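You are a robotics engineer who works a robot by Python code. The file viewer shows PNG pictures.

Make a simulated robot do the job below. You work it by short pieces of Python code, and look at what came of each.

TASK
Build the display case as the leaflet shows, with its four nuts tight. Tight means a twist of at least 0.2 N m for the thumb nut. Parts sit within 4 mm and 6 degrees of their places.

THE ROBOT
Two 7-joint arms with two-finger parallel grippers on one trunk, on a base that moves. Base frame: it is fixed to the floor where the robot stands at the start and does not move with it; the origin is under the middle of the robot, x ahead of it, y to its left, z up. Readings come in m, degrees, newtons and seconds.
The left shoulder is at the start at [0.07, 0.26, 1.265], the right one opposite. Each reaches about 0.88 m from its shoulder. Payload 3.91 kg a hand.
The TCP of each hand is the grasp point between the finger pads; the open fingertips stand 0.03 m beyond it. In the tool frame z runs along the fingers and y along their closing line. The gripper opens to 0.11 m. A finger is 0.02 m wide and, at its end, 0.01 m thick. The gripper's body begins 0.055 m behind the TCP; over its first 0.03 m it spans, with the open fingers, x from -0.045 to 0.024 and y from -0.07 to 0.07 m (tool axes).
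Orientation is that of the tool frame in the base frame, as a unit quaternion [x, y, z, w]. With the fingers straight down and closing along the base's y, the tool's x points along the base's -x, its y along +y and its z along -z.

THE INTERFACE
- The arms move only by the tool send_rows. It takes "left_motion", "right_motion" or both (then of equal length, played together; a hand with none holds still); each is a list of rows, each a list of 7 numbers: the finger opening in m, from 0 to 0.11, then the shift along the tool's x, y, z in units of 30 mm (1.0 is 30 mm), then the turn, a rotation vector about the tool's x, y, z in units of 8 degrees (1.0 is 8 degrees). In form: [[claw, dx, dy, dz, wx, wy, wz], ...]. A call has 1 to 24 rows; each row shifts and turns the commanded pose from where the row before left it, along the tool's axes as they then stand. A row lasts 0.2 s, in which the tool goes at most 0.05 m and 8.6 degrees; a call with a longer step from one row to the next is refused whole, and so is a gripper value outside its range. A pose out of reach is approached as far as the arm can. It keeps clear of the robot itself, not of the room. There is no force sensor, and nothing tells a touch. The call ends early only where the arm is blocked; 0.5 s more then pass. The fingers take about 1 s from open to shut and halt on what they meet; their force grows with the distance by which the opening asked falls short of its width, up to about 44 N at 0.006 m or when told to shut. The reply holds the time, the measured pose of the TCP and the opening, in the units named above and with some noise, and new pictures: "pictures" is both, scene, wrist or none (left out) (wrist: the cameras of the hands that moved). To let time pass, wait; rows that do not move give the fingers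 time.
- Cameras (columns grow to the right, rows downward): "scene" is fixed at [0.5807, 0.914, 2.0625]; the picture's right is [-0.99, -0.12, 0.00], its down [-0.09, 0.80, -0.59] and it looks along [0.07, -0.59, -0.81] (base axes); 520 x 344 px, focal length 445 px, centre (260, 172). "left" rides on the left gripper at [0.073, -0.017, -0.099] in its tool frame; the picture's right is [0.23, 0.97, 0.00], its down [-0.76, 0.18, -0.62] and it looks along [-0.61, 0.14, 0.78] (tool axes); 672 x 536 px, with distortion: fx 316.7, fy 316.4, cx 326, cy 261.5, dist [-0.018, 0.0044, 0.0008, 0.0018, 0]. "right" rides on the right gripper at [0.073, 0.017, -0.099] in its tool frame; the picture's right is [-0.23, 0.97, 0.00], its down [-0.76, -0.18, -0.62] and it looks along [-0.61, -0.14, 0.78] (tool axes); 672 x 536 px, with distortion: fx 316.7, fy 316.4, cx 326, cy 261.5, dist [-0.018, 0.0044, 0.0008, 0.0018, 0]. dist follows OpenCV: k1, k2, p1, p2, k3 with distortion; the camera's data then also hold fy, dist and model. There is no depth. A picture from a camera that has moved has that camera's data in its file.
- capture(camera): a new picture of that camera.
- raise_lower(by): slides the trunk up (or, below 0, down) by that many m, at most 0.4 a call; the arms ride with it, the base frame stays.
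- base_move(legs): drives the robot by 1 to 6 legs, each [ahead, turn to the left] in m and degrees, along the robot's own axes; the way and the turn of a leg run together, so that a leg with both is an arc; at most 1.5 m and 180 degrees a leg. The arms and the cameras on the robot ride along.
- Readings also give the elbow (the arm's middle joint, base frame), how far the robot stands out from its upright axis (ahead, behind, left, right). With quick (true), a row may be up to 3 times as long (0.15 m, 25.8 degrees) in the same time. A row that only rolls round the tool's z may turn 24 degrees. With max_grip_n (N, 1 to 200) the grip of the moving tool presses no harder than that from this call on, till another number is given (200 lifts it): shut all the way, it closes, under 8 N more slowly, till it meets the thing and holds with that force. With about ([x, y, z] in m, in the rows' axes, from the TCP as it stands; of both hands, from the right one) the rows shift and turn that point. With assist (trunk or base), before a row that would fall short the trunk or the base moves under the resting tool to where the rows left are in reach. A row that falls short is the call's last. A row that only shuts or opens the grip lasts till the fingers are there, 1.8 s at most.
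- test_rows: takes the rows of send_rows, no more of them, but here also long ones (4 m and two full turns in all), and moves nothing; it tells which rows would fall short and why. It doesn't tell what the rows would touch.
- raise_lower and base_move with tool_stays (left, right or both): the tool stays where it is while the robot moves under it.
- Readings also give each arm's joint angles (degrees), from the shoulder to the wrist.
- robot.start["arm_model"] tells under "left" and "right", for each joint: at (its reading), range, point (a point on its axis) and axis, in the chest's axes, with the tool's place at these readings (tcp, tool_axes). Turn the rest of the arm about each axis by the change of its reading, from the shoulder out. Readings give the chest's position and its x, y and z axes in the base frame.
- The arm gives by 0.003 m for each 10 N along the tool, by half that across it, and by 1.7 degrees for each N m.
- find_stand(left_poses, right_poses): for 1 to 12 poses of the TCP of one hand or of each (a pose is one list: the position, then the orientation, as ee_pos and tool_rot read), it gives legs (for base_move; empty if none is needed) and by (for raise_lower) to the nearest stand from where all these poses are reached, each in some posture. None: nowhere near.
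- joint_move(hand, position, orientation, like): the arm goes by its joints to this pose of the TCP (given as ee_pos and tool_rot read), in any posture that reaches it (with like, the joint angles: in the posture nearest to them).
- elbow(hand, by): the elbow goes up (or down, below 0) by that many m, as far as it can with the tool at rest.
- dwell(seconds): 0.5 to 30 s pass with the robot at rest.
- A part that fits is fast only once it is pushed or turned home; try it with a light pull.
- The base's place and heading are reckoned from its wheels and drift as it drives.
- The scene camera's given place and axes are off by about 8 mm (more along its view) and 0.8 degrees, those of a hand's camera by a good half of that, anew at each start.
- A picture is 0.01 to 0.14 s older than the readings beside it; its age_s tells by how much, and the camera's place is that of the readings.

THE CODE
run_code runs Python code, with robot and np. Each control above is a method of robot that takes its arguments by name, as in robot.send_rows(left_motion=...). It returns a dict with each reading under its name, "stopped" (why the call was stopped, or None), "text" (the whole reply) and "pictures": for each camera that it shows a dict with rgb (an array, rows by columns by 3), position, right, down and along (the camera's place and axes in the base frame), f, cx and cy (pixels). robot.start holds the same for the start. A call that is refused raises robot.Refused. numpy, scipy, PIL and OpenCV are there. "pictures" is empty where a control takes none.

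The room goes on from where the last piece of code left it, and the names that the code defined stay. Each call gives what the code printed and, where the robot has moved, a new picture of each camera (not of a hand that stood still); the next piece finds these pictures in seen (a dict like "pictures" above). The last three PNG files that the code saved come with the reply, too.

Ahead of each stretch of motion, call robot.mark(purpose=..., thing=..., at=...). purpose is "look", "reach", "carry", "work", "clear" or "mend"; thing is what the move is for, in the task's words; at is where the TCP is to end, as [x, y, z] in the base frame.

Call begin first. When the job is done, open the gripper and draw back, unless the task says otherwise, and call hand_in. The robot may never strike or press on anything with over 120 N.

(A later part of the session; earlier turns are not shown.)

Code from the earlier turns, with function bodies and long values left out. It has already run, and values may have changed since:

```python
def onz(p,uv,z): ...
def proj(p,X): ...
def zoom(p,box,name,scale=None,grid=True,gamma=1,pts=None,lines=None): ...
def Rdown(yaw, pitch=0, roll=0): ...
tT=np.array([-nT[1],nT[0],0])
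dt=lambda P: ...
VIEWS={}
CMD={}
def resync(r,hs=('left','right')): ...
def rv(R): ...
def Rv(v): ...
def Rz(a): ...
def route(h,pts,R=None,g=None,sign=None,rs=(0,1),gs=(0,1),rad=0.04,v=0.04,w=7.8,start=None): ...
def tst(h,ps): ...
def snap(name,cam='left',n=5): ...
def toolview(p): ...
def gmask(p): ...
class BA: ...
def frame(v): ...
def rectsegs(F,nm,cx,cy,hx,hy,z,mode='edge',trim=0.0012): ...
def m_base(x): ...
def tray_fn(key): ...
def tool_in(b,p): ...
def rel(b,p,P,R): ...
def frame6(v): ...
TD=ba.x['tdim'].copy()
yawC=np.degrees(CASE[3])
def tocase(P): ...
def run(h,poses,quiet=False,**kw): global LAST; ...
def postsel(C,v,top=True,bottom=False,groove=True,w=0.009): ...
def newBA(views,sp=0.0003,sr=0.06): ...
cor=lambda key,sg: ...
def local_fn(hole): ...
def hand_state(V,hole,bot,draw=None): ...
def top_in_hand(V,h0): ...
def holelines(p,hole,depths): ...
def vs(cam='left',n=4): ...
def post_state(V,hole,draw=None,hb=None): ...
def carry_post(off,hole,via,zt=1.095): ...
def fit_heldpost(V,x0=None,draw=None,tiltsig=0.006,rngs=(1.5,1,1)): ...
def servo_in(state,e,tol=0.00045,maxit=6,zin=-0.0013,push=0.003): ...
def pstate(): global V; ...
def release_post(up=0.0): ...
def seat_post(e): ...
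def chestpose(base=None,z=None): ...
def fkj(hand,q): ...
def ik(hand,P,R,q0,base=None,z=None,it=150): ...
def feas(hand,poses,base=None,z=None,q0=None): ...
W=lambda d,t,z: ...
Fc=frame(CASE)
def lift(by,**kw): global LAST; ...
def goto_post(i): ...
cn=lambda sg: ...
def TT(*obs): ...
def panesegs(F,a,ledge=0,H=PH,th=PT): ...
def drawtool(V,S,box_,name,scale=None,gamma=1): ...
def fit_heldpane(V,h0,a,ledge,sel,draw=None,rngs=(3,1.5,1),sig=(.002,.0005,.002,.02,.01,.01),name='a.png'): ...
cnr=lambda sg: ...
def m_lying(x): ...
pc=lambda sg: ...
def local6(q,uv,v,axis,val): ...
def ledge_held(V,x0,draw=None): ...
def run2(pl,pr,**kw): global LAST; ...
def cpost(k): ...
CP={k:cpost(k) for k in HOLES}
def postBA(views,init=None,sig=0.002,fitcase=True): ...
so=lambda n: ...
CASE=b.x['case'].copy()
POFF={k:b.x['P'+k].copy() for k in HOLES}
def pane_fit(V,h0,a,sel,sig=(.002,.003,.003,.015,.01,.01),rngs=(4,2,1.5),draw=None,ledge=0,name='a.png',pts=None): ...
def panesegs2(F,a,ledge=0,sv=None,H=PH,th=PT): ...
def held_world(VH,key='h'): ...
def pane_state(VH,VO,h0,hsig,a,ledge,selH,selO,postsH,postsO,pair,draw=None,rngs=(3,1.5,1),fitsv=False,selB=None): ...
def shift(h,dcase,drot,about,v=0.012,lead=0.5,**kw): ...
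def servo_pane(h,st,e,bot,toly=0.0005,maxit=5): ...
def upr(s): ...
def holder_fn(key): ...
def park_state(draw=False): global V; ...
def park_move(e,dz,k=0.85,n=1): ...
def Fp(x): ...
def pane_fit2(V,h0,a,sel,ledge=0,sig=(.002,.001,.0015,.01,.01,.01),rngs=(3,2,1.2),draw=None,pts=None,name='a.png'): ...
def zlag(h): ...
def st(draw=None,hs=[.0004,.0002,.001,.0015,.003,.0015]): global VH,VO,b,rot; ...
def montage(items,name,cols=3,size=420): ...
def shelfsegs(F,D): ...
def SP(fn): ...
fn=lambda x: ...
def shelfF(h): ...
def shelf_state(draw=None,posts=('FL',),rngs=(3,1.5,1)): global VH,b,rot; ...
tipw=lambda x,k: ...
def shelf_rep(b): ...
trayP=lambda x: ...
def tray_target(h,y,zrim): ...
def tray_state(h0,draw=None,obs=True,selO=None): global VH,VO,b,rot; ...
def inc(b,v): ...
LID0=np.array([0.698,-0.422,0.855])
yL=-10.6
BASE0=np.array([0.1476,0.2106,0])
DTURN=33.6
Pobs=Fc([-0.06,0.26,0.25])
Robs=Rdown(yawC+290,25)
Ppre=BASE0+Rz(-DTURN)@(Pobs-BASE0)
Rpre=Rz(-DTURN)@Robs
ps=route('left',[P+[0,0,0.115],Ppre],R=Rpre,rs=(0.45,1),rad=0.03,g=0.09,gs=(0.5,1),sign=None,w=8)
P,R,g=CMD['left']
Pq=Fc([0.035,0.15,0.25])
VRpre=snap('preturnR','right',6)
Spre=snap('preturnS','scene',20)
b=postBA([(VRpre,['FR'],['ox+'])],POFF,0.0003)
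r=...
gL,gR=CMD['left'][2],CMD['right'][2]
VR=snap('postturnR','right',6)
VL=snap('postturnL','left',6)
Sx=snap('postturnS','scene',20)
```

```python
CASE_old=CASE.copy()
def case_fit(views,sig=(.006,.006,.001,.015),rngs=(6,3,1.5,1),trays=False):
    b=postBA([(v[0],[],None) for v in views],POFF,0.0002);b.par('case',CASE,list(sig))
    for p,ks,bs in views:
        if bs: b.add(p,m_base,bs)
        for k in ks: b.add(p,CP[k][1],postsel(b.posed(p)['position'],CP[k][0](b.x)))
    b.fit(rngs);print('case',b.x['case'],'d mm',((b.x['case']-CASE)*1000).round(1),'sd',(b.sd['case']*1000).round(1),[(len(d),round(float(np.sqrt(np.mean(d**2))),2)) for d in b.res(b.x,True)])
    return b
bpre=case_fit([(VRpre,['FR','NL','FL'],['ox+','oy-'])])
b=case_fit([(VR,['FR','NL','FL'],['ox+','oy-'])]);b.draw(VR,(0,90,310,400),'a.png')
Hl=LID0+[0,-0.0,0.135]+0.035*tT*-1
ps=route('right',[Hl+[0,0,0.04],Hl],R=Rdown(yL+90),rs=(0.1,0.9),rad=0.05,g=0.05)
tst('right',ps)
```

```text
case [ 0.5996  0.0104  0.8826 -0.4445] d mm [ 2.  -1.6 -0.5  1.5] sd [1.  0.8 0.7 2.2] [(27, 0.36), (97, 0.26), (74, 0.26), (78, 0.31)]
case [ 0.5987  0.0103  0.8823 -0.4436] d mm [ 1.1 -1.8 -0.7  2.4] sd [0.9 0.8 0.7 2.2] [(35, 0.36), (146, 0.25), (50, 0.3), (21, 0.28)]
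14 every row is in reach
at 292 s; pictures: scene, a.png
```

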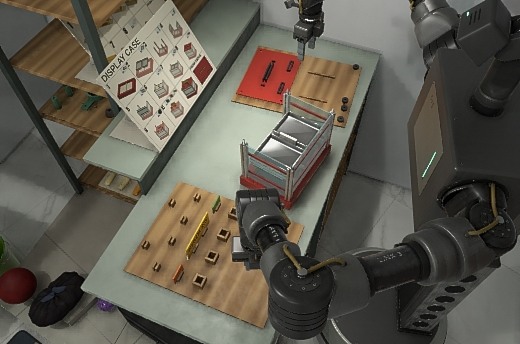

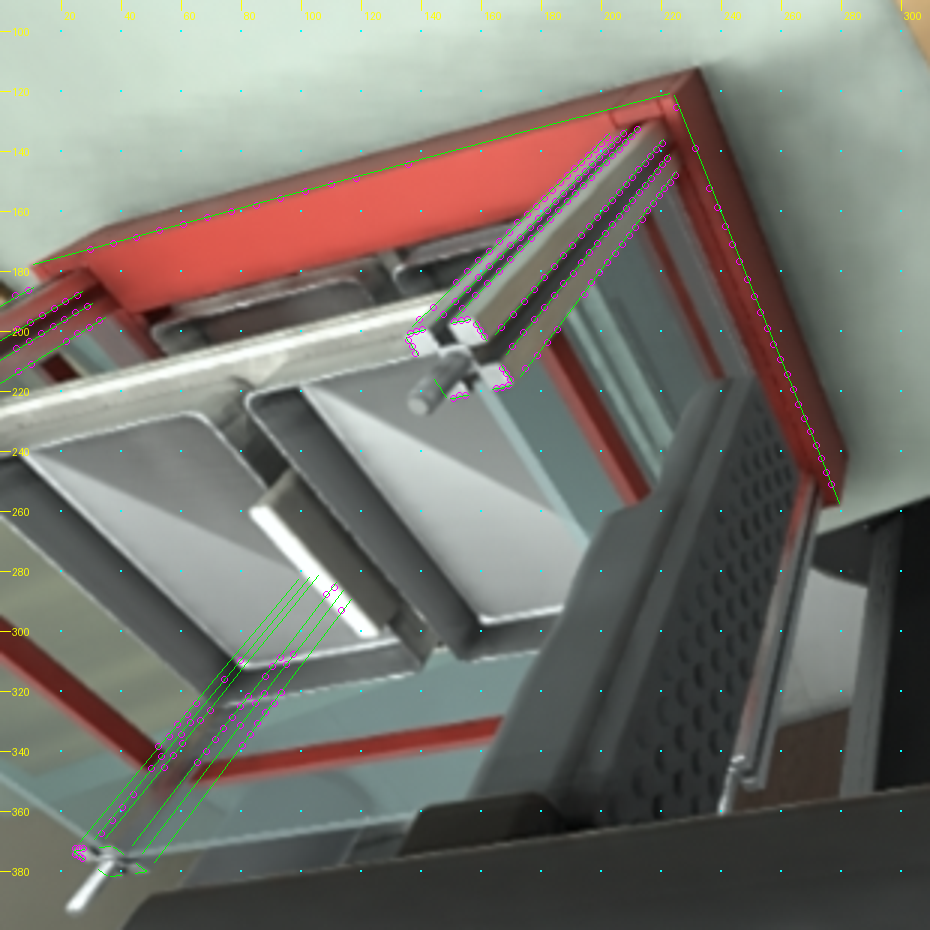

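```python
run('right',ps)
V1=snap('lid1','right',8)
zoom(V1,(0,0,672,400),'a.png',scale=2)
```

```text
right t 295.5 pos [0.6875, -0.4559, 0.9882] err mm [-1.4 -0.1 -1.8] deg [-0.22  0.26 -0.27] grip 0.0504 q [91.0, 43.9, -134.7, 30.7, -64.7, 36.8, 4.9] chest z 1.3182 
    cam-cmd [-2.   0.3 -0.6] [-0.27  0.21 -0.24]
lid1 cam-cmd [-1.9  0.9 -0.2] [-0.27  0.21 -0.24]
at 296 s; pictures: scene, right, a.png
```

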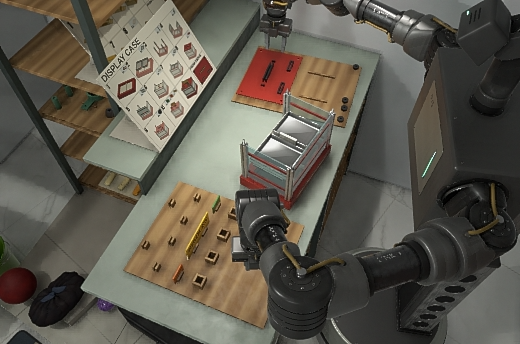

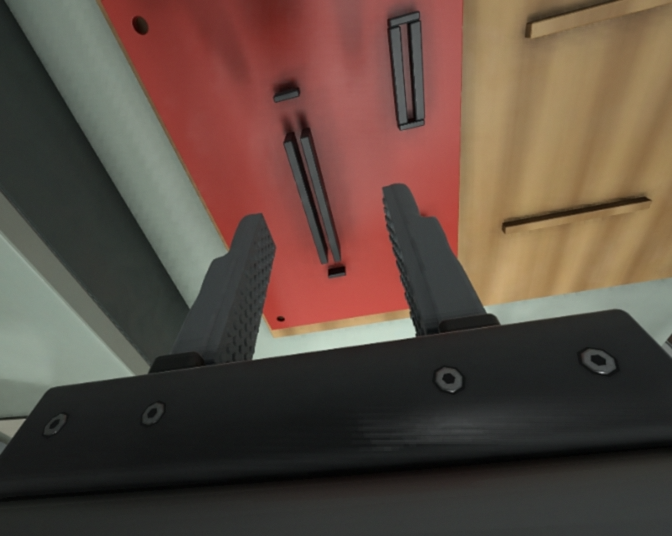

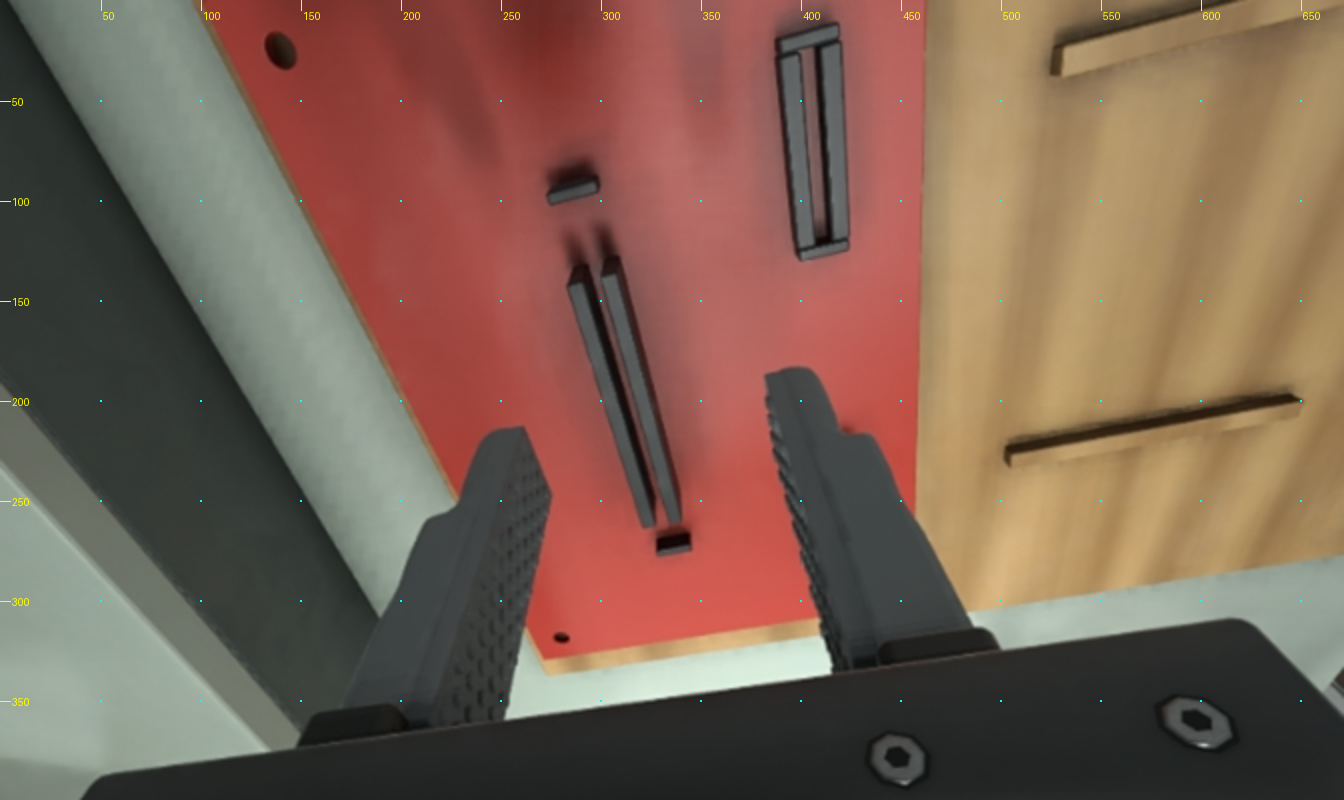

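```python
g_={'gamma':0.7}
montage([(V1,(140,25),15,g_),(V1,(278,320),15,g_),(V1,(287,92),21,g_),(V1,(297,128),21,g_),(V1,(333,265),21,g_),(V1,(404,22),21,g_),(V1,(411,120),21,g_),(VIEWS['shelf1'],(68,55),21,g_),(VIEWS['postturnR'],(303,16),15,g_)],'a.png')
```

```text
at 296 s; pictures: a.png
```

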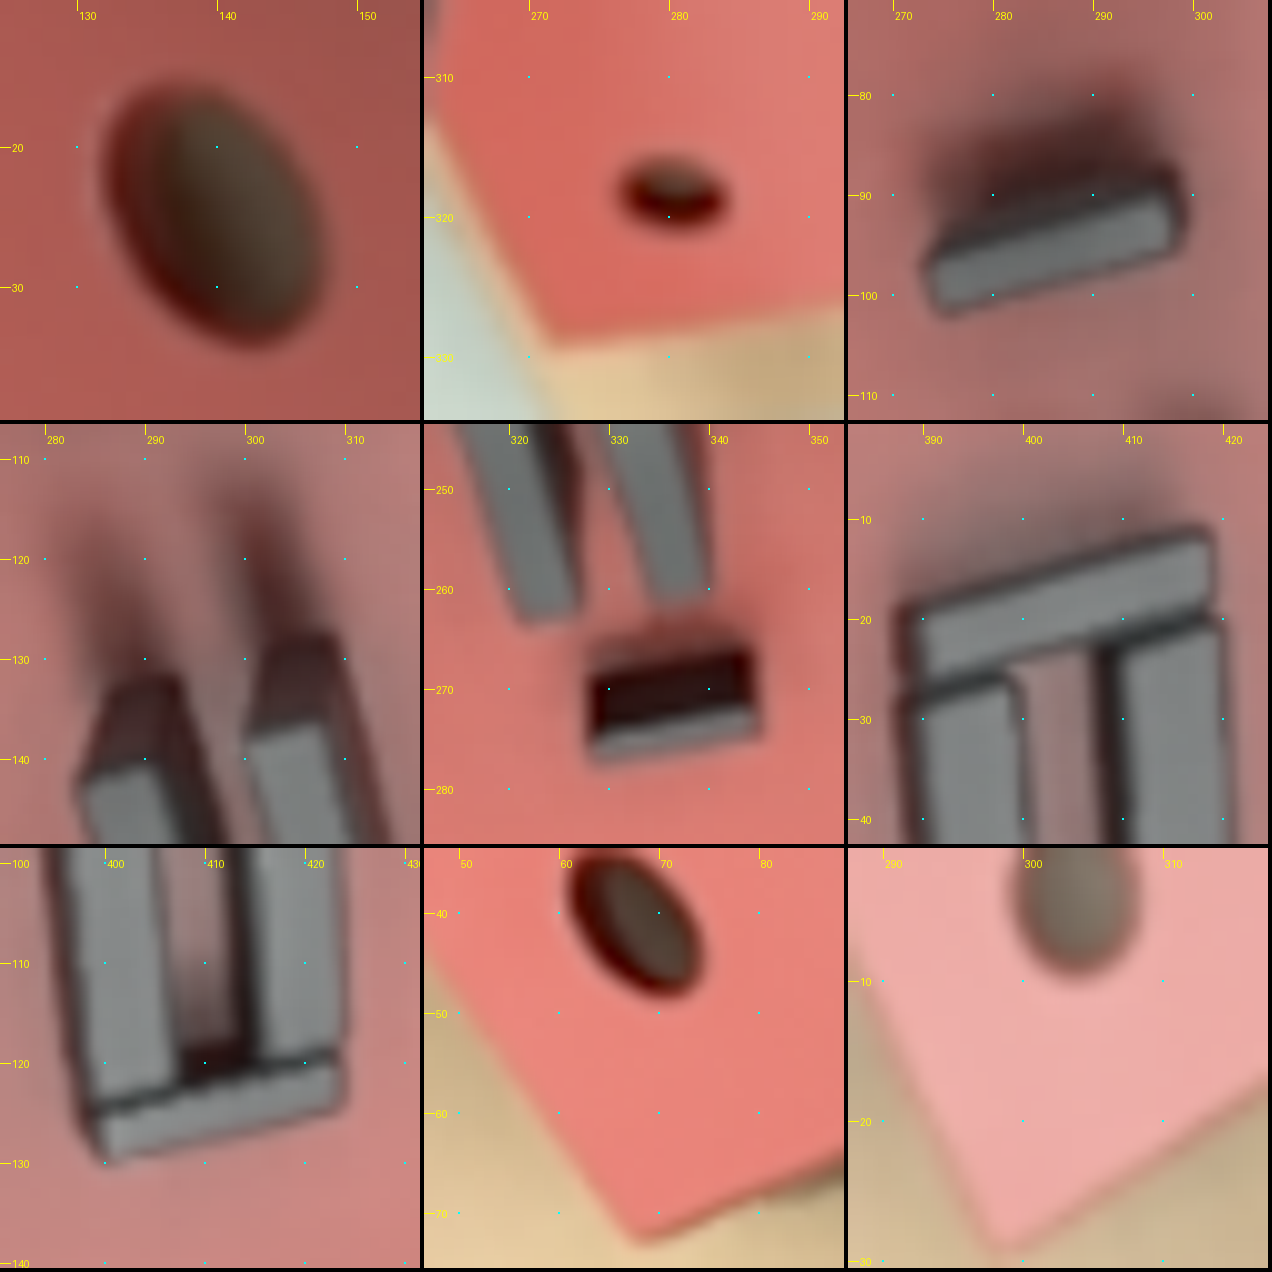

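```python
LN=['lx','ly','wl','wg','wo','wh','ey','et','ew','eh','sx','sy','so','sl','sh','sg','si']
LD0=np.array([.0947,.1397,.05,.0025,.0075,.018,.07,.004,.0075,.008,-.062,.07,.0075,.031,.008,.0025,.027])
LS0=np.array([.001,.001,.01,.001,.002,.008,.01,.002,.003,.004,.01,.01,.003,.01,.004,.001,.01])
class NS: pass
def ld(D):
    n=NS()
    for k,v in zip(LN,D): setattr(n,k,v)
    return n
def LP(f): return lambda x:frame(x['l'])(f(ld(x['L'])))
hx_,hy_=0.0799,0.1249
Vs1=VIEWS['shelf1'];Vpt=VIEWS['postturnR']
def lid_pts(b):
    b.addpt(V1,LP(lambda d:[[hx_,-hy_,0],[hx_,hy_,0],[d.lx,d.ly,0]]),[(139.8,24.8),(280.3,318.5),(271.7,329.4)],0.35)
    b.addpt(V1,LP(lambda d:[[d.wo,-d.wl,d.wh],[d.wg,-d.wl,d.wh],[-d.wg,-d.wl,d.wh],[-d.wo,-d.wl,d.wh],[d.wo,-d.wl,0],[d.wg,-d.wl,0],[-d.wg,-d.wl,0],[-d.wo,-d.wl,0],[d.wo,d.wl,d.wh],[d.wg,d.wl,d.wh],[-d.wg,d.wl,d.wh],[-d.wo,d.wl,d.wh],
     [d.ew,-d.ey,d.eh],[-d.ew,-d.ey,d.eh],[d.ew,d.ey+d.et,d.eh],[-d.ew,d.ey+d.et,d.eh],[d.ew,d.ey,0],[-d.ew,d.ey,0],[d.ew,d.ey,d.eh],[-d.ew,d.ey,d.eh],
     [d.sx+d.so,-d.sy-d.sl,d.sh],[d.sx-d.so,-d.sy-d.sl,d.sh],[d.sx+d.so,-d.sy+d.sl,d.sh],[d.sx-d.so,-d.sy+d.sl,d.sh],[d.sx+d.sg,-d.sy-d.si,d.sh],[d.sx-d.sg,-d.sy-d.si,d.sh],[d.sx+d.sg,-d.sy+d.si,d.sh],[d.sx-d.sg,-d.sy+d.si,d.sh],[d.sx+d.so,-d.sy-d.sl,0],[d.sx-d.sg,-d.sy-d.si,0],[d.sx-d.sg,-d.sy+d.si,0]]),
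     [(283.2,142),(291.3,140),(299.8,138.3),(308,136.2),(287,132),(293.7,131),(302,128.3),(309,127),(321,264),(327,263),(335,262),(340.3,261),(274.3,102.5),(299,96),(328.3,278),(345.5,275),(327.7,268.3),(344.5,265.3),(328,274.7),(345,271.7),
      (389.7,18.5),(419,11),(399.5,130),(424,124.5),(399,25),(409,23),(407.5,122),(415.5,120.5),(386.7,18),(406.7,22.5),(412.7,117.5)],0.8)
    b.addpt(Vs1,LP(lambda d:[[-hx_,hy_,0],[-d.lx,d.ly,0]]),[(67.6,40.7),(67.8,73.5)],0.5)
    b.addpt(Vpt,LP(lambda d:[[-hx_,hy_,0],[-d.lx,d.ly,0]]),[(303.8,3.3),(298.3,29.5)],0.5)
def lidsegs(F,D):
    d=ld(D);S=rectsegs(F,'o',0,0,d.lx,d.ly,0)+rectsegs(F,'u',0,0,d.lx,d.ly,-LT)
    for s_,n in((1,'+'),(-1,'-')):
        S.append(('wo'+n,F([s_*d.wo,-d.wl+.002,d.wh]),F([s_*d.wo,d.wl-.002,d.wh]),'edge'))
        S.append(('wg'+n,F([s_*d.wg,-d.wl+.002,d.wh]),F([s_*d.wg,d.wl-.002,d.wh]),'edge'))
        S.append(('wb'+n,F([s_*d.wo,-d.wl+.002,0]),F([s_*d.wo,d.wl-.002,0]),'edge'))
        S+=rectsegs(F,'s'+n,d.sx,s_*d.sy,d.so,d.sl,d.sh,trim=0.001)+rectsegs(F,'sb'+n,d.sx,s_*d.sy,d.so,d.sl,0,trim=0.001)+rectsegs(F,'si'+n,d.sx,s_*d.sy,d.sg,d.si,d.sh,trim=0.001)
    return S
LT=0.004
b=newBA([V1,Vs1,Vpt]);b.par('l',np.r_[LID0,np.radians(yL)],[.01,.01,.003,.05]);b.par('L',LD0,LS0);lid_pts(b);b.solve()
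lf=lambda x:lidsegs(frame(x['l']),x['L'])
b.add(V1,lf,['ox+','ox-','oy+']);b.fit((3,1.5,1))
print(b.x['l'],np.degrees(b.x['l'][3]),{k:(round(v*1000,1),round(s*1000,1)) for k,v,s in zip(LN,b.x['L'],b.sd['L'])},[(len(d),round(float(np.sqrt(np.mean(d**2))),2)) for d in b.res(b.x,True)],b.x['v_lid1'])
q=b.posed(V1);zoom(V1,(90,0,480,345),'a.png',scale=3,lines=[proj(q,np.linspace(A,B,10)) for n,A,B,m in lf(b.x) if n[0] in 'ow' or n.startswith('s-') or n.startswith('si-')])
hole=np.array([onz(q,uv,b.x['l'][2]) for uv in [(137,15.3),(142.5,34.3),(131.7,22),(147.8,27)]]);print(np.linalg.norm(hole-frame(b.x['l'])([hx_,-hy_,0]),axis=1))
LID=b.x['l'].copy();LD=b.x['L'].copy();bL=b
```

```text
[ 0.7042 -0.4235  0.8543 -0.1706] -9.77235016199387 {'lx': (np.float64(93.8), np.float64(0.2)), 'ly': (np.float64(142.2), np.float64(0.3)), 'wl': (np.float64(48.3), np.float64(0.2)), 'wg': (np.float64(2.9), np.float64(0.2)), 'wo': (np.float64(7.8), np.float64(0.2)), 'wh': (np.float64(28.8), np.float64(0.6)), 'ey': (np.float64(70.4), np.float64(0.3)), 'et': (np.float64(1.4), np.float64(0.8)), 'ew': (np.float64(7.6), np.float64(0.2)), 'eh': (np.float64(17.8), np.float64(0.7)), 'sx': (np.float64(-71.5), np.float64(0.3)), 'sy': (np.float64(63.4), np.float64(0.3)), 'so': (np.float64(7.9), np.float64(0.2)), 'sl': (np.float64(30.4), np.float64(0.3)), 'sh': (np.float64(7.7), np.float64(1.4)), 'sg': (np.float64(2.6), np.float64(0.2)), 'si': (np.float64(26.2), np.float64(0.2))} [(18, 0.47), (6, 3.71), (62, 2.11), (4, 1.5), (4, 0.88)] [-0.0036  0.0024  0.0007 -0.0234 -0.0088  0.0065]
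[0.0073 0.0042 0.0036 0.0078]
at 296 s; pictures: a.png
```

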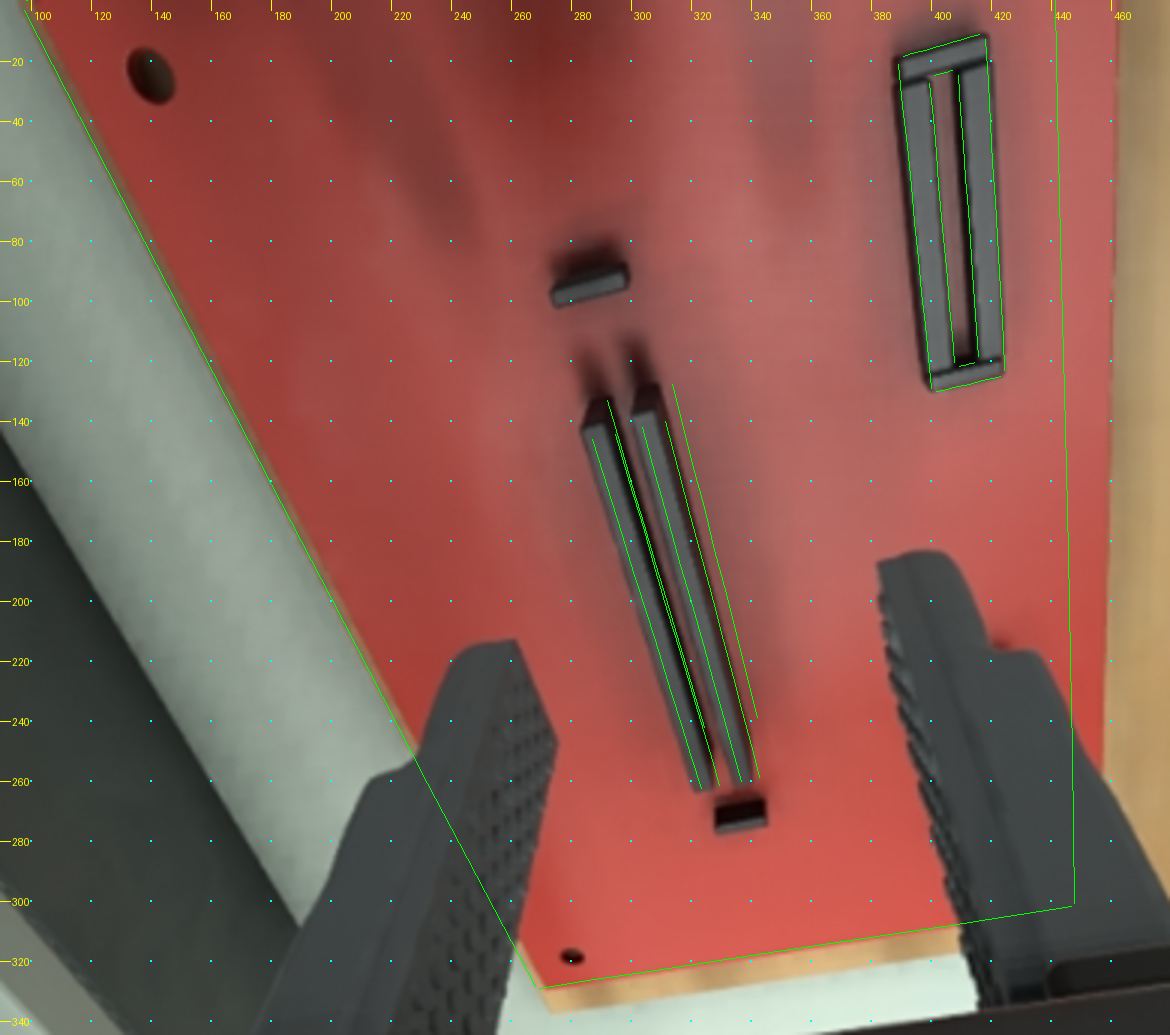

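```python
LN=LN[:17]+['wx'];LD0=np.r_[LD0[:17],0.008];LS0=np.r_[LS0[:17],0.01]
def lid_pts(b):
    b.addpt(V1,LP(lambda d:[[hx_,-hy_,0],[hx_,hy_,0],[d.lx,d.ly,0]]),[(139.8,24.8),(280.3,318.5),(271.7,329.4)],0.35)
    b.addpt(V1,LP(lambda d:np.array([[d.wo,-d.wl,d.wh],[d.wg,-d.wl,d.wh],[-d.wg,-d.wl,d.wh],[-d.wo,-d.wl,d.wh],[d.wo,-d.wl,0],[d.wg,-d.wl,0],[-d.wg,-d.wl,0],[-d.wo,-d.wl,0],[d.wo,d.wl,d.wh],[d.wg,d.wl,d.wh],[-d.wg,d.wl,d.wh],[-d.wo,d.wl,d.wh],
     [d.ew,-d.ey,d.eh],[-d.ew,-d.ey,d.eh],[d.ew,d.ey+d.et,d.eh],[-d.ew,d.ey+d.et,d.eh],[d.ew,d.ey,0],[-d.ew,d.ey,0],[d.ew,d.ey,d.eh],[-d.ew,d.ey,d.eh]])+[d.wx,0,0]),
     [(283.2,142),(291.3,140),(299.8,138.3),(308,136.2),(287,132),(293.7,131),(302,128.3),(309,127),(321,264),(327,263),(335,262),(340.3,261),(274.3,102.5),(299,96),(328.3,278),(345.5,275),(327.7,268.3),(344.5,265.3),(328,274.7),(345,271.7)],0.8)
    b.addpt(V1,LP(lambda d:[[d.sx+d.so,-d.sy-d.sl,d.sh],[d.sx-d.so,-d.sy-d.sl,d.sh],[d.sx+d.so,-d.sy+d.sl,d.sh],[d.sx-d.so,-d.sy+d.sl,d.sh],[d.sx+d.sg,-d.sy-d.si,d.sh],[d.sx-d.sg,-d.sy-d.si,d.sh],[d.sx+d.sg,-d.sy+d.si,d.sh],[d.sx-d.sg,-d.sy+d.si,d.sh],[d.sx+d.so,-d.sy-d.sl,0],[d.sx-d.sg,-d.sy-d.si,0],[d.sx-d.sg,-d.sy+d.si,0]]),
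     [(389.7,18.5),(419,11),(399.5,130),(424,124.5),(399,25),(409,23),(407.5,122),(415.5,120.5),(386.7,18),(406.7,22.5),(412.7,117.5)],0.8)
    b.addpt(Vs1,LP(lambda d:[[-hx_,hy_,0],[-d.lx,d.ly,0]]),[(67.6,40.7),(67.8,73.5)],0.5)
    b.addpt(Vpt,LP(lambda d:[[-hx_,hy_,0],[-d.lx,d.ly,0]]),[(303.8,3.3),(298.3,29.5)],0.5)
def lidsegs(F,D):
    d=ld(D);S=rectsegs(F,'o',0,0,d.lx,d.ly,0)+rectsegs(F,'u',0,0,d.lx,d.ly,-LT)
    for s_,n in((1,'+'),(-1,'-')):
        S.append(('wo'+n,F([d.wx+s_*d.wo,-d.wl+.002,d.wh]),F([d.wx+s_*d.wo,d.wl-.002,d.wh]),'edge'))
        S.append(('wg'+n,F([d.wx+s_*d.wg,-d.wl+.002,d.wh]),F([d.wx+s_*d.wg,d.wl-.002,d.wh]),'edge'))
        S.append(('wb'+n,F([d.wx+s_*d.wo,-d.wl+.002,0]),F([d.wx+s_*d.wo,d.wl-.002,0]),'edge'))
        S+=rectsegs(F,'s'+n,d.sx,s_*d.sy,d.so,d.sl,d.sh,trim=0.001)+rectsegs(F,'sb'+n,d.sx,s_*d.sy,d.so,d.sl,0,trim=0.001)+rectsegs(F,'si'+n,d.sx,s_*d.sy,d.sg,d.si,d.sh,trim=0.001)
    return S
b=newBA([V1,Vs1,Vpt]);b.par('l',np.r_[LID0,np.radians(yL)],[.01,.01,.003,.05]);b.par('L',LD0,LS0);lid_pts(b);b.solve()
b.add(V1,lf,['ox+','ox-','oy+']);b.fit((3,1.5,1))
def lrep(b): print(b.x['l'],np.degrees(b.x['l'][3]),' '.join('%s=%.1f(%.1f)'%(k,v*1000,s*1000) for k,v,s in zip(LN,b.x['L'],b.sd['L'])),[(len(d),round(float(np.sqrt(np.mean(d**2))),2)) for d in b.res(b.x,True)])
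lrep(b);print(b.x['v_lid1'])
q=b.posed(V1);zoom(V1,(90,0,480,345),'a.png',scale=3,lines=[proj(q,np.linspace(A,B,10)) for n,A,B,m in lf(b.x) if n[0] in 'ow' or n.startswith('s-') or n.startswith('si-')])
hole=np.array([onz(q,uv,b.x['l'][2]) for uv in [(137,15.3),(142.5,34.3),(131.7,22),(147.8,27)]]);print(np.linalg.norm(hole-frame(b.x['l'])([hx_,-hy_,0]),axis=1))
LID=b.x['l'].copy();LD=b.x['L'].copy();bL=b
```

```text
[ 0.6993 -0.4219  0.8597 -0.1843] -10.559586275691345 lx=94.9(0.1) ly=139.4(0.3) wl=49.6(0.2) wg=2.9(0.2) wo=7.8(0.2) wh=20.1(0.6) ey=70.6(0.3) et=3.7(0.8) ew=7.7(0.2) eh=9.5(0.7) sx=-62.3(0.3) sy=65.5(0.3) so=7.7(0.2) sl=29.6(0.3) sh=7.3(1.3) sg=2.5(0.2) si=25.5(0.2) wx=9.9(0.2) [(43, 0.11), (6, 0.18), (40, 0.28), (22, 0.38), (4, 0.14), (4, 0.18)]
[-0.0002 -0.0006 -0.0005 -0.0005 -0.0003  0.0006]
[0.0042 0.0044 0.0043 0.0043]
at 296 s; pictures: a.png
```

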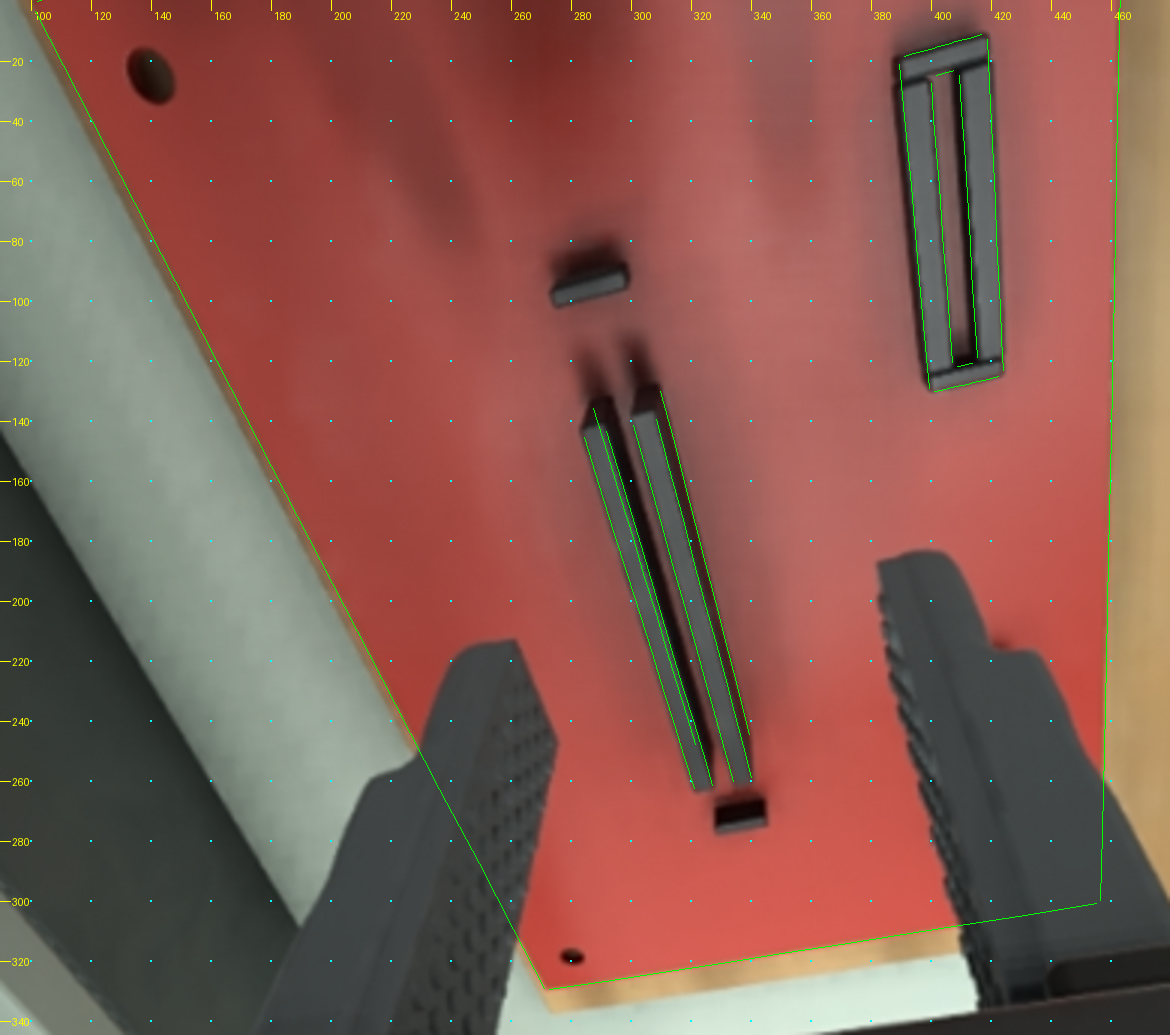

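```python
d=ld(LD);Gl=frame(LID)([d.wx,0,0.0315+0.002]);Rg_=Rdown(np.degrees(LID[3])+90)
Pc,Rcm=rel(bL,V1,Gl,Rg_);print(Gl,Pc)
ps=route('right',[Pc+[0,0,0.045],Pc+[0,0,0.001]],R=Rcm,rs=(0,0.6),rad=0.02,v=0.022,g=0.034)
t=tst('right',ps)
if 'every row' in t:
    robot.mark(purpose='reach',thing='lid',at=Gl.tolist())
    run('right',ps)
    V2=snap('lid2','right',8)
    b=newBA([V1,V2]);b.par('l',LID,[.001,.001,.001,.005]);b.par('L',LD,0.0003)
    b.add(V1,lf,['ox+','ox-','oy+','wo+','wg+','wg-','s-x-','s-x+'])
    b.add(V2,lf,['ox+','ox-','wo+','wg-','s-x-','s-y+','si-x+','s+x-'])
    b.fit((5,3,1.5,1));lrep(b)
    q=b.posed(V2);zoom(V2,(0,0,672,400),'a.png',scale=2,lines=[proj(q,np.linspace(A,B,10)) for n,A,B,m in lf(b.x) if n in('ox+','ox-','oy+') or n[0]=='w' or n.startswith('s-') or n.startswith('s+')],gamma=0.7)
    Pt,Rt=tool_in(b,V2);wl=(frame(b.x['l'])([d.wx,0,0])-Pt)@Rt;wr=np.degrees(rv(Rt@Rdown(np.degrees(b.x['l'][3])+90).T));print('walls in tool',(wl*1000).round(1),wr)
```

```text
[ 0.7091 -0.4238  0.8932] [ 0.711  -0.4233  0.895 ]
7 every row is in reach
right t 297.4 pos [0.7102, -0.4226, 0.8937] err mm [-0.8  0.7 -2.3] deg [ 0.08 -0.09 -0.03] grip 0.0338 q [76.4, 34.8, -140.4, 18.5, -48.6, 47.2, 17.1] chest z 1.3182 
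    cam-cmd [-0.5  0.1 -1.2] [ 0.01 -0.02  0.08]
lid2 cam-cmd [-0.4  0.  -1.2] [ 0.01 -0.02  0.08]
[ 0.6996 -0.4215  0.8597 -0.1844] -10.564443648981976 lx=94.7(0.2) ly=139.5(0.3) wl=49.6(0.3) wg=2.6(0.1) wo=8.0(0.1) wh=20.1(0.3) ey=70.6(0.3) et=3.7(0.3) ew=7.7(0.3) eh=9.5(0.3) sx=-62.3(0.2) sy=65.5(0.3) so=8.9(0.1) sl=29.6(0.3) sh=7.6(0.3) sg=2.5(0.1) si=25.5(0.3) wx=10.2(0.2) [(149, 0.24), (91, 0.17)]
walls in tool [ 0.8  0.9 35. ] [ 0.3391 -0.268   0.3745]
at 297 s; pictures: scene, right, a.png
```

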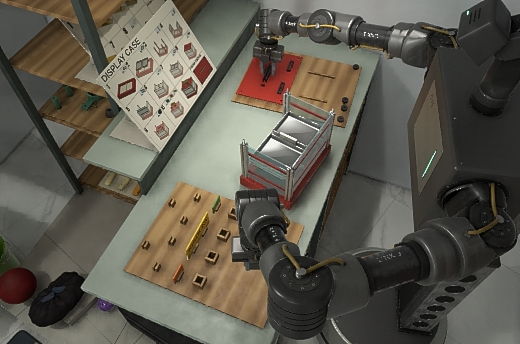

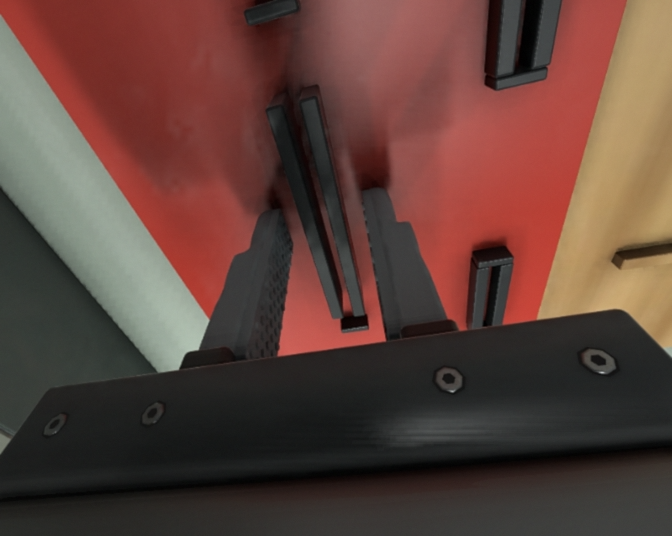

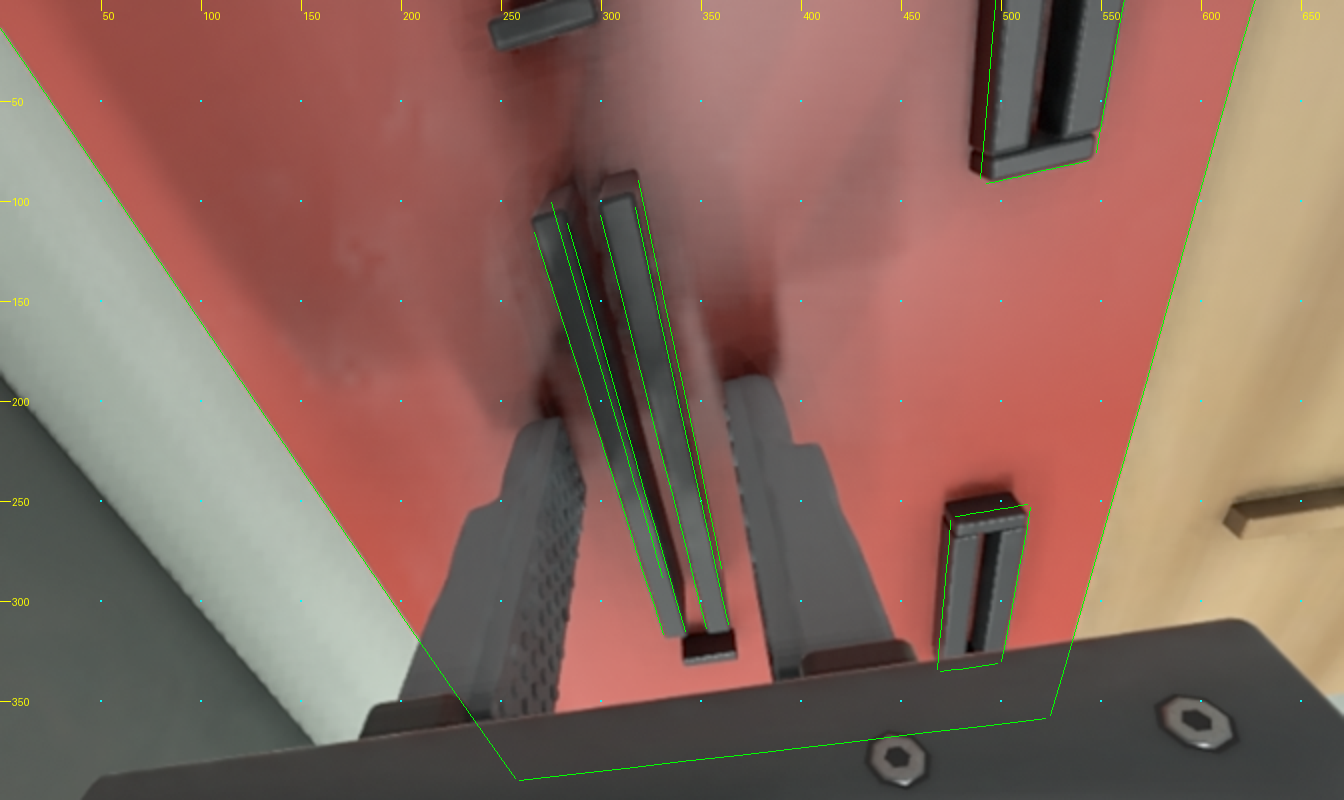

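```python
P,R,g=CMD['right'];P1=P+R@np.array([0.0006,0.0008,0.0022]);R1=Rv(np.radians(-wr*0.9))@R
run('right',[(P1,R1,0.024),(P1,R1,0.0)],max_grip_n=200,quiet=True)
robot.mark(purpose='carry',thing='lid',at=Fc([d.wx,0,0.165+0.033]).tolist())
run('right',route('right',[P1+[0,0,0.04]],v=0.012))
V3=snap('lid3','right',8)
# lid frame in tool (Rdown(yaw+90)): lid x = -tool y, lid y = -tool x, lid z = -tool z
LFL=np.array([[0,-1.,0],[-1,0,0],[0,0,-1]])
def lidF(h):
    F=frame6(h);return lambda X:F(np.array(X,float)@LFL)
zoom(V3,(0,0,672,400),'b.png',scale=2,gamma=0.7)
montage([(V3,(272,12),30,g_),(V3,(300,100),30,g_),(V3,(515,75),36,g_),(V3,(490,256),30,g_)],'c.png',cols=2,size=600)
```

```text
right t 300.6 pos [0.7096, -0.4231, 0.933] err mm [-0.5  0.6 -0.8] deg [-0.23  0.05 -0.02] grip 0.0163 q [82.6, 37.9, -133.4, 24.4, -59.3, 38.9, 9.8] chest z 1.3184 
    cam-cmd [ 0.  -0.1 -0.3] [-0.23  0.1  -0.13]
lid3 cam-cmd [0.  0.4 0. ] [-0.23  0.1  -0.13]
at 301 s; pictures: scene, right, b.png, c.png
```

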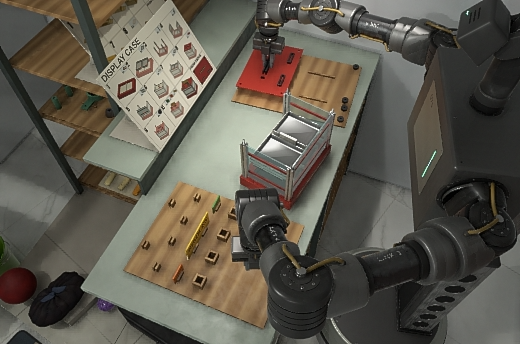

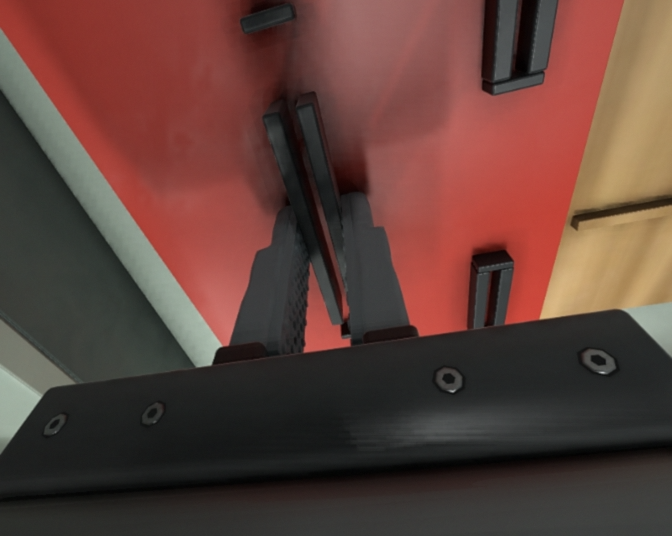

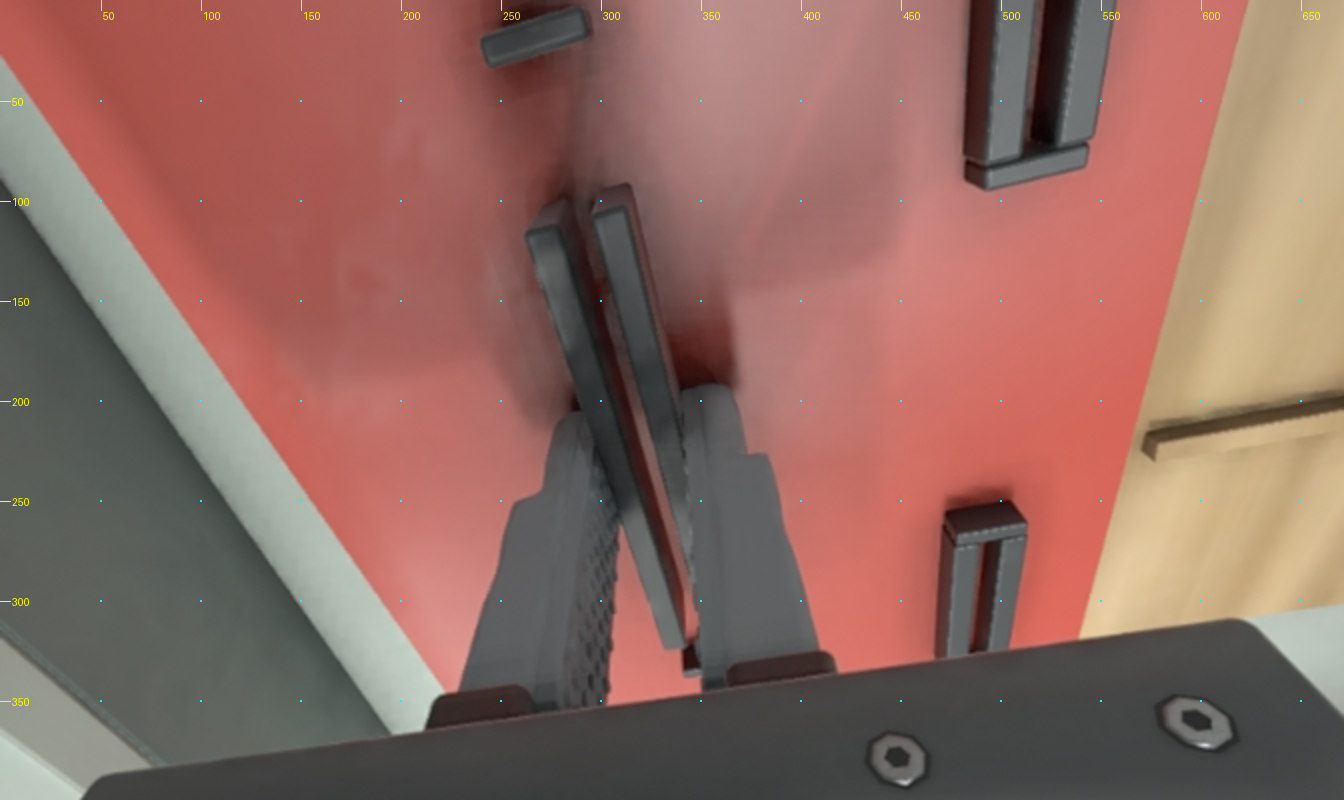

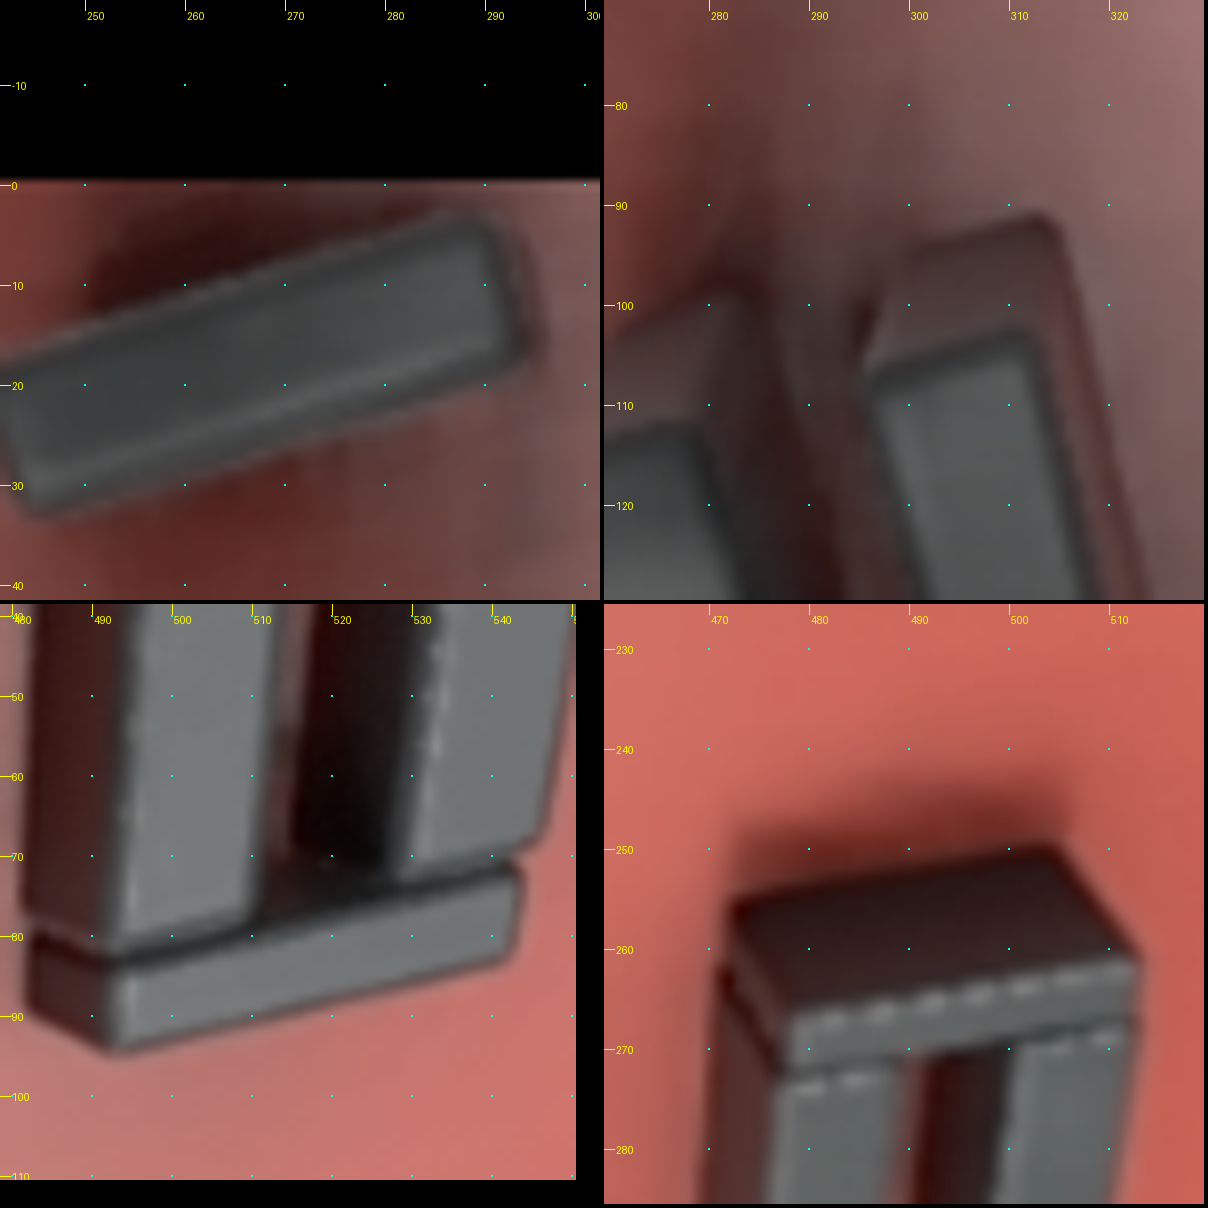

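```python
b=newBA([V1,Vs1,Vpt]);b.par('l',LID,[.002,.002,.002,.01]);b.par('L',LD,0.002);lid_pts(b)
b.add(V1,lf,['ox+','ox-','oy+'])
q3=toolview(V3);q3['cam']='scene';q3['name']='tool';q3['mask']=gmask(V3);b.view(q3,1e-6,1e-4)
b.par('h',[0,0.0102,0.0328,0,0,0],[.002,.001,.0015,.01,.01,.005])
LH=lambda f:(lambda x:lidF(x['h'])(f(ld(x['L']))))
b.addpt(q3,LH(lambda d:[[d.wx+d.ew,-d.ey,d.eh],[d.wx-d.ew,-d.ey,d.eh],[d.wx-d.ew,-d.ey-d.et,d.eh],[d.wx-d.wg,-d.wl,d.wh],[d.wx-d.wo,-d.wl,d.wh],[d.wx-d.wo,-d.wl,0],[d.sx+d.so,-d.sy+d.sl,d.sh],[d.sx-d.so,-d.sy+d.sl,d.sh],[d.sx+d.so,-d.sy+d.sl,0],
 [d.sx+d.so,d.sy-d.sl,d.sh],[d.sx-d.so,d.sy-d.sl,d.sh],[d.sx+d.so,d.sy-d.sl,0],[d.sx-d.so,d.sy-d.sl,0],[d.wx+d.wo,d.wl,d.wh],[d.wx+d.wg,d.wl,d.wh]]),
 [(243.5,34),(295,18.5),(290.5,1.5),(295,106.5),(312.5,101.5),(314.7,90),(492,95.3),(542.3,83.5),(481.5,89.7),(477.5,266),(513.5,260.5),(471.7,254.7),(505,249.2),(333,324.5),(342,323)],0.7)
b.solve()
lh=lambda x:lidsegs(lidF(x['h']),x['L'])
b.add(q3,lh,['ox+','ox-']);b.fit((3,1.5,1));lrep(b);print((b.x['h']*1000).round(2),(b.sd['h']*1000).round(2))
LD=b.x['L'].copy();hLid=b.x['h'].copy();d=ld(LD)
zoom(V3,(0,0,672,400),'a.png',scale=2,lines=[proj(q3,np.linspace(A,B,10)) for n,A,B,m in lh(b.x) if n in('ox+','ox-') or n[0]=='w' or n.startswith('s-') or n.startswith('s+')],gamma=0.7)
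CASE[:]=CASE_old+[0.0003,-0.0008,-0.0002,0.001];yawC=np.degrees(CASE[3]);Rf=Rdown(yawC+90);Rp=Rdown(yawC+180);Rk=Rz(yawC)
Rt_=Rf@Rv(hLid[3:]).T;Ph=Fc([0,0,0.196])-Rt_@hLid[:3]
P,R,g=CMD['right'];zc=Ph[2]+0.016
ps=route('right',[P+[-0.008,0.02,0.06],np.r_[(Fc([0.12,-0.33,0]))[:2],zc],np.r_[Ph[:2],zc],Ph],R=Rt_,rs=(0.2,0.85),rad=0.04,v=0.028,w=6)
tst('right',ps)
for p_ in ps:
    c=np.array([tocase(p_[0]+p_[1]@lidF(hLid)([sx_*d.lx,sy_*d.ly,-0.004])) for sx_ in(1,-1) for sy_ in (1,-1)]);print(c.min(0).round(3),c.max(0).round(3),dt(Fc(c)).max(0)[0].round(3))
```

```text
[ 0.6993 -0.4219  0.8601 -0.1844] -10.565199463798258 lx=94.7(0.1) ly=139.3(0.3) wl=49.9(0.1) wg=2.8(0.1) wo=7.9(0.1) wh=19.4(0.3) ey=70.5(0.2) et=3.9(0.2) ew=7.8(0.1) eh=9.3(0.5) sx=-62.1(0.2) sy=66.0(0.1) so=7.7(0.1) sl=29.2(0.1) sh=8.9(0.3) sg=2.5(0.2) si=25.3(0.2) wx=9.9(0.2) [(42, 0.13), (26, 0.16), (6, 0.17), (40, 0.34), (22, 0.47), (4, 0.26), (4, 0.14), (30, 0.37)]
[-0.98  9.69 33.03 -1.19 -4.22 -1.87] [0.15 0.15 0.2  2.3  2.25 1.23]
24 every row is in reach
[ 0.149 -0.503  0.022] [ 0.404 -0.185  0.023] 0.887
[ 0.144 -0.498  0.039] [ 0.399 -0.18   0.041] 0.883
[ 0.134 -0.493  0.064] [ 0.389 -0.175  0.066] 0.874
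[ 0.118 -0.491  0.087] [ 0.373 -0.173  0.088] 0.859
[ 0.098 -0.49   0.106] [ 0.353 -0.172  0.108] 0.839
[ 0.078 -0.489  0.124] [ 0.33  -0.173  0.126] 0.817
[ 0.059 -0.488  0.143] [ 0.307 -0.174  0.144] 0.794
[ 0.04  -0.487  0.161] [ 0.284 -0.174  0.162] 0.771
[ 0.021 -0.485  0.179] [ 0.261 -0.175  0.18 ] 0.748
[ 0.002 -0.48   0.196] [ 0.238 -0.172  0.198] 0.728
[-0.013 -0.46   0.207] [ 0.218 -0.155  0.207] 0.717
[-0.021 -0.432  0.208] [ 0.206 -0.13   0.209] 0.714
[-0.027 -0.405  0.208] [ 0.195 -0.105  0.209] 0.712
[-0.034 -0.377  0.208] [ 0.184 -0.08   0.209] 0.711
[-0.04  -0.349  0.208] [ 0.172 -0.055  0.209] 0.71
[-0.047 -0.32   0.208] [ 0.161 -0.03   0.209] 0.708
[-0.053 -0.292  0.208] [ 0.15  -0.005  0.208] 0.707
[-0.059 -0.264  0.208] [0.139 0.02  0.208] 0.706
[-0.065 -0.236  0.208] [0.128 0.045 0.208] 0.704
[-0.072 -0.208  0.208] [0.117 0.07  0.208] 0.702
[-0.081 -0.182  0.208] [0.108 0.097 0.208] 0.698
[-0.09  -0.155  0.208] [0.099 0.123 0.208] 0.694
[-0.095 -0.14   0.201] [0.094 0.138 0.201] 0.692
[-0.096 -0.139  0.192] [0.094 0.14  0.192] 0.692
at 301 s; pictures: scene, a.png
```

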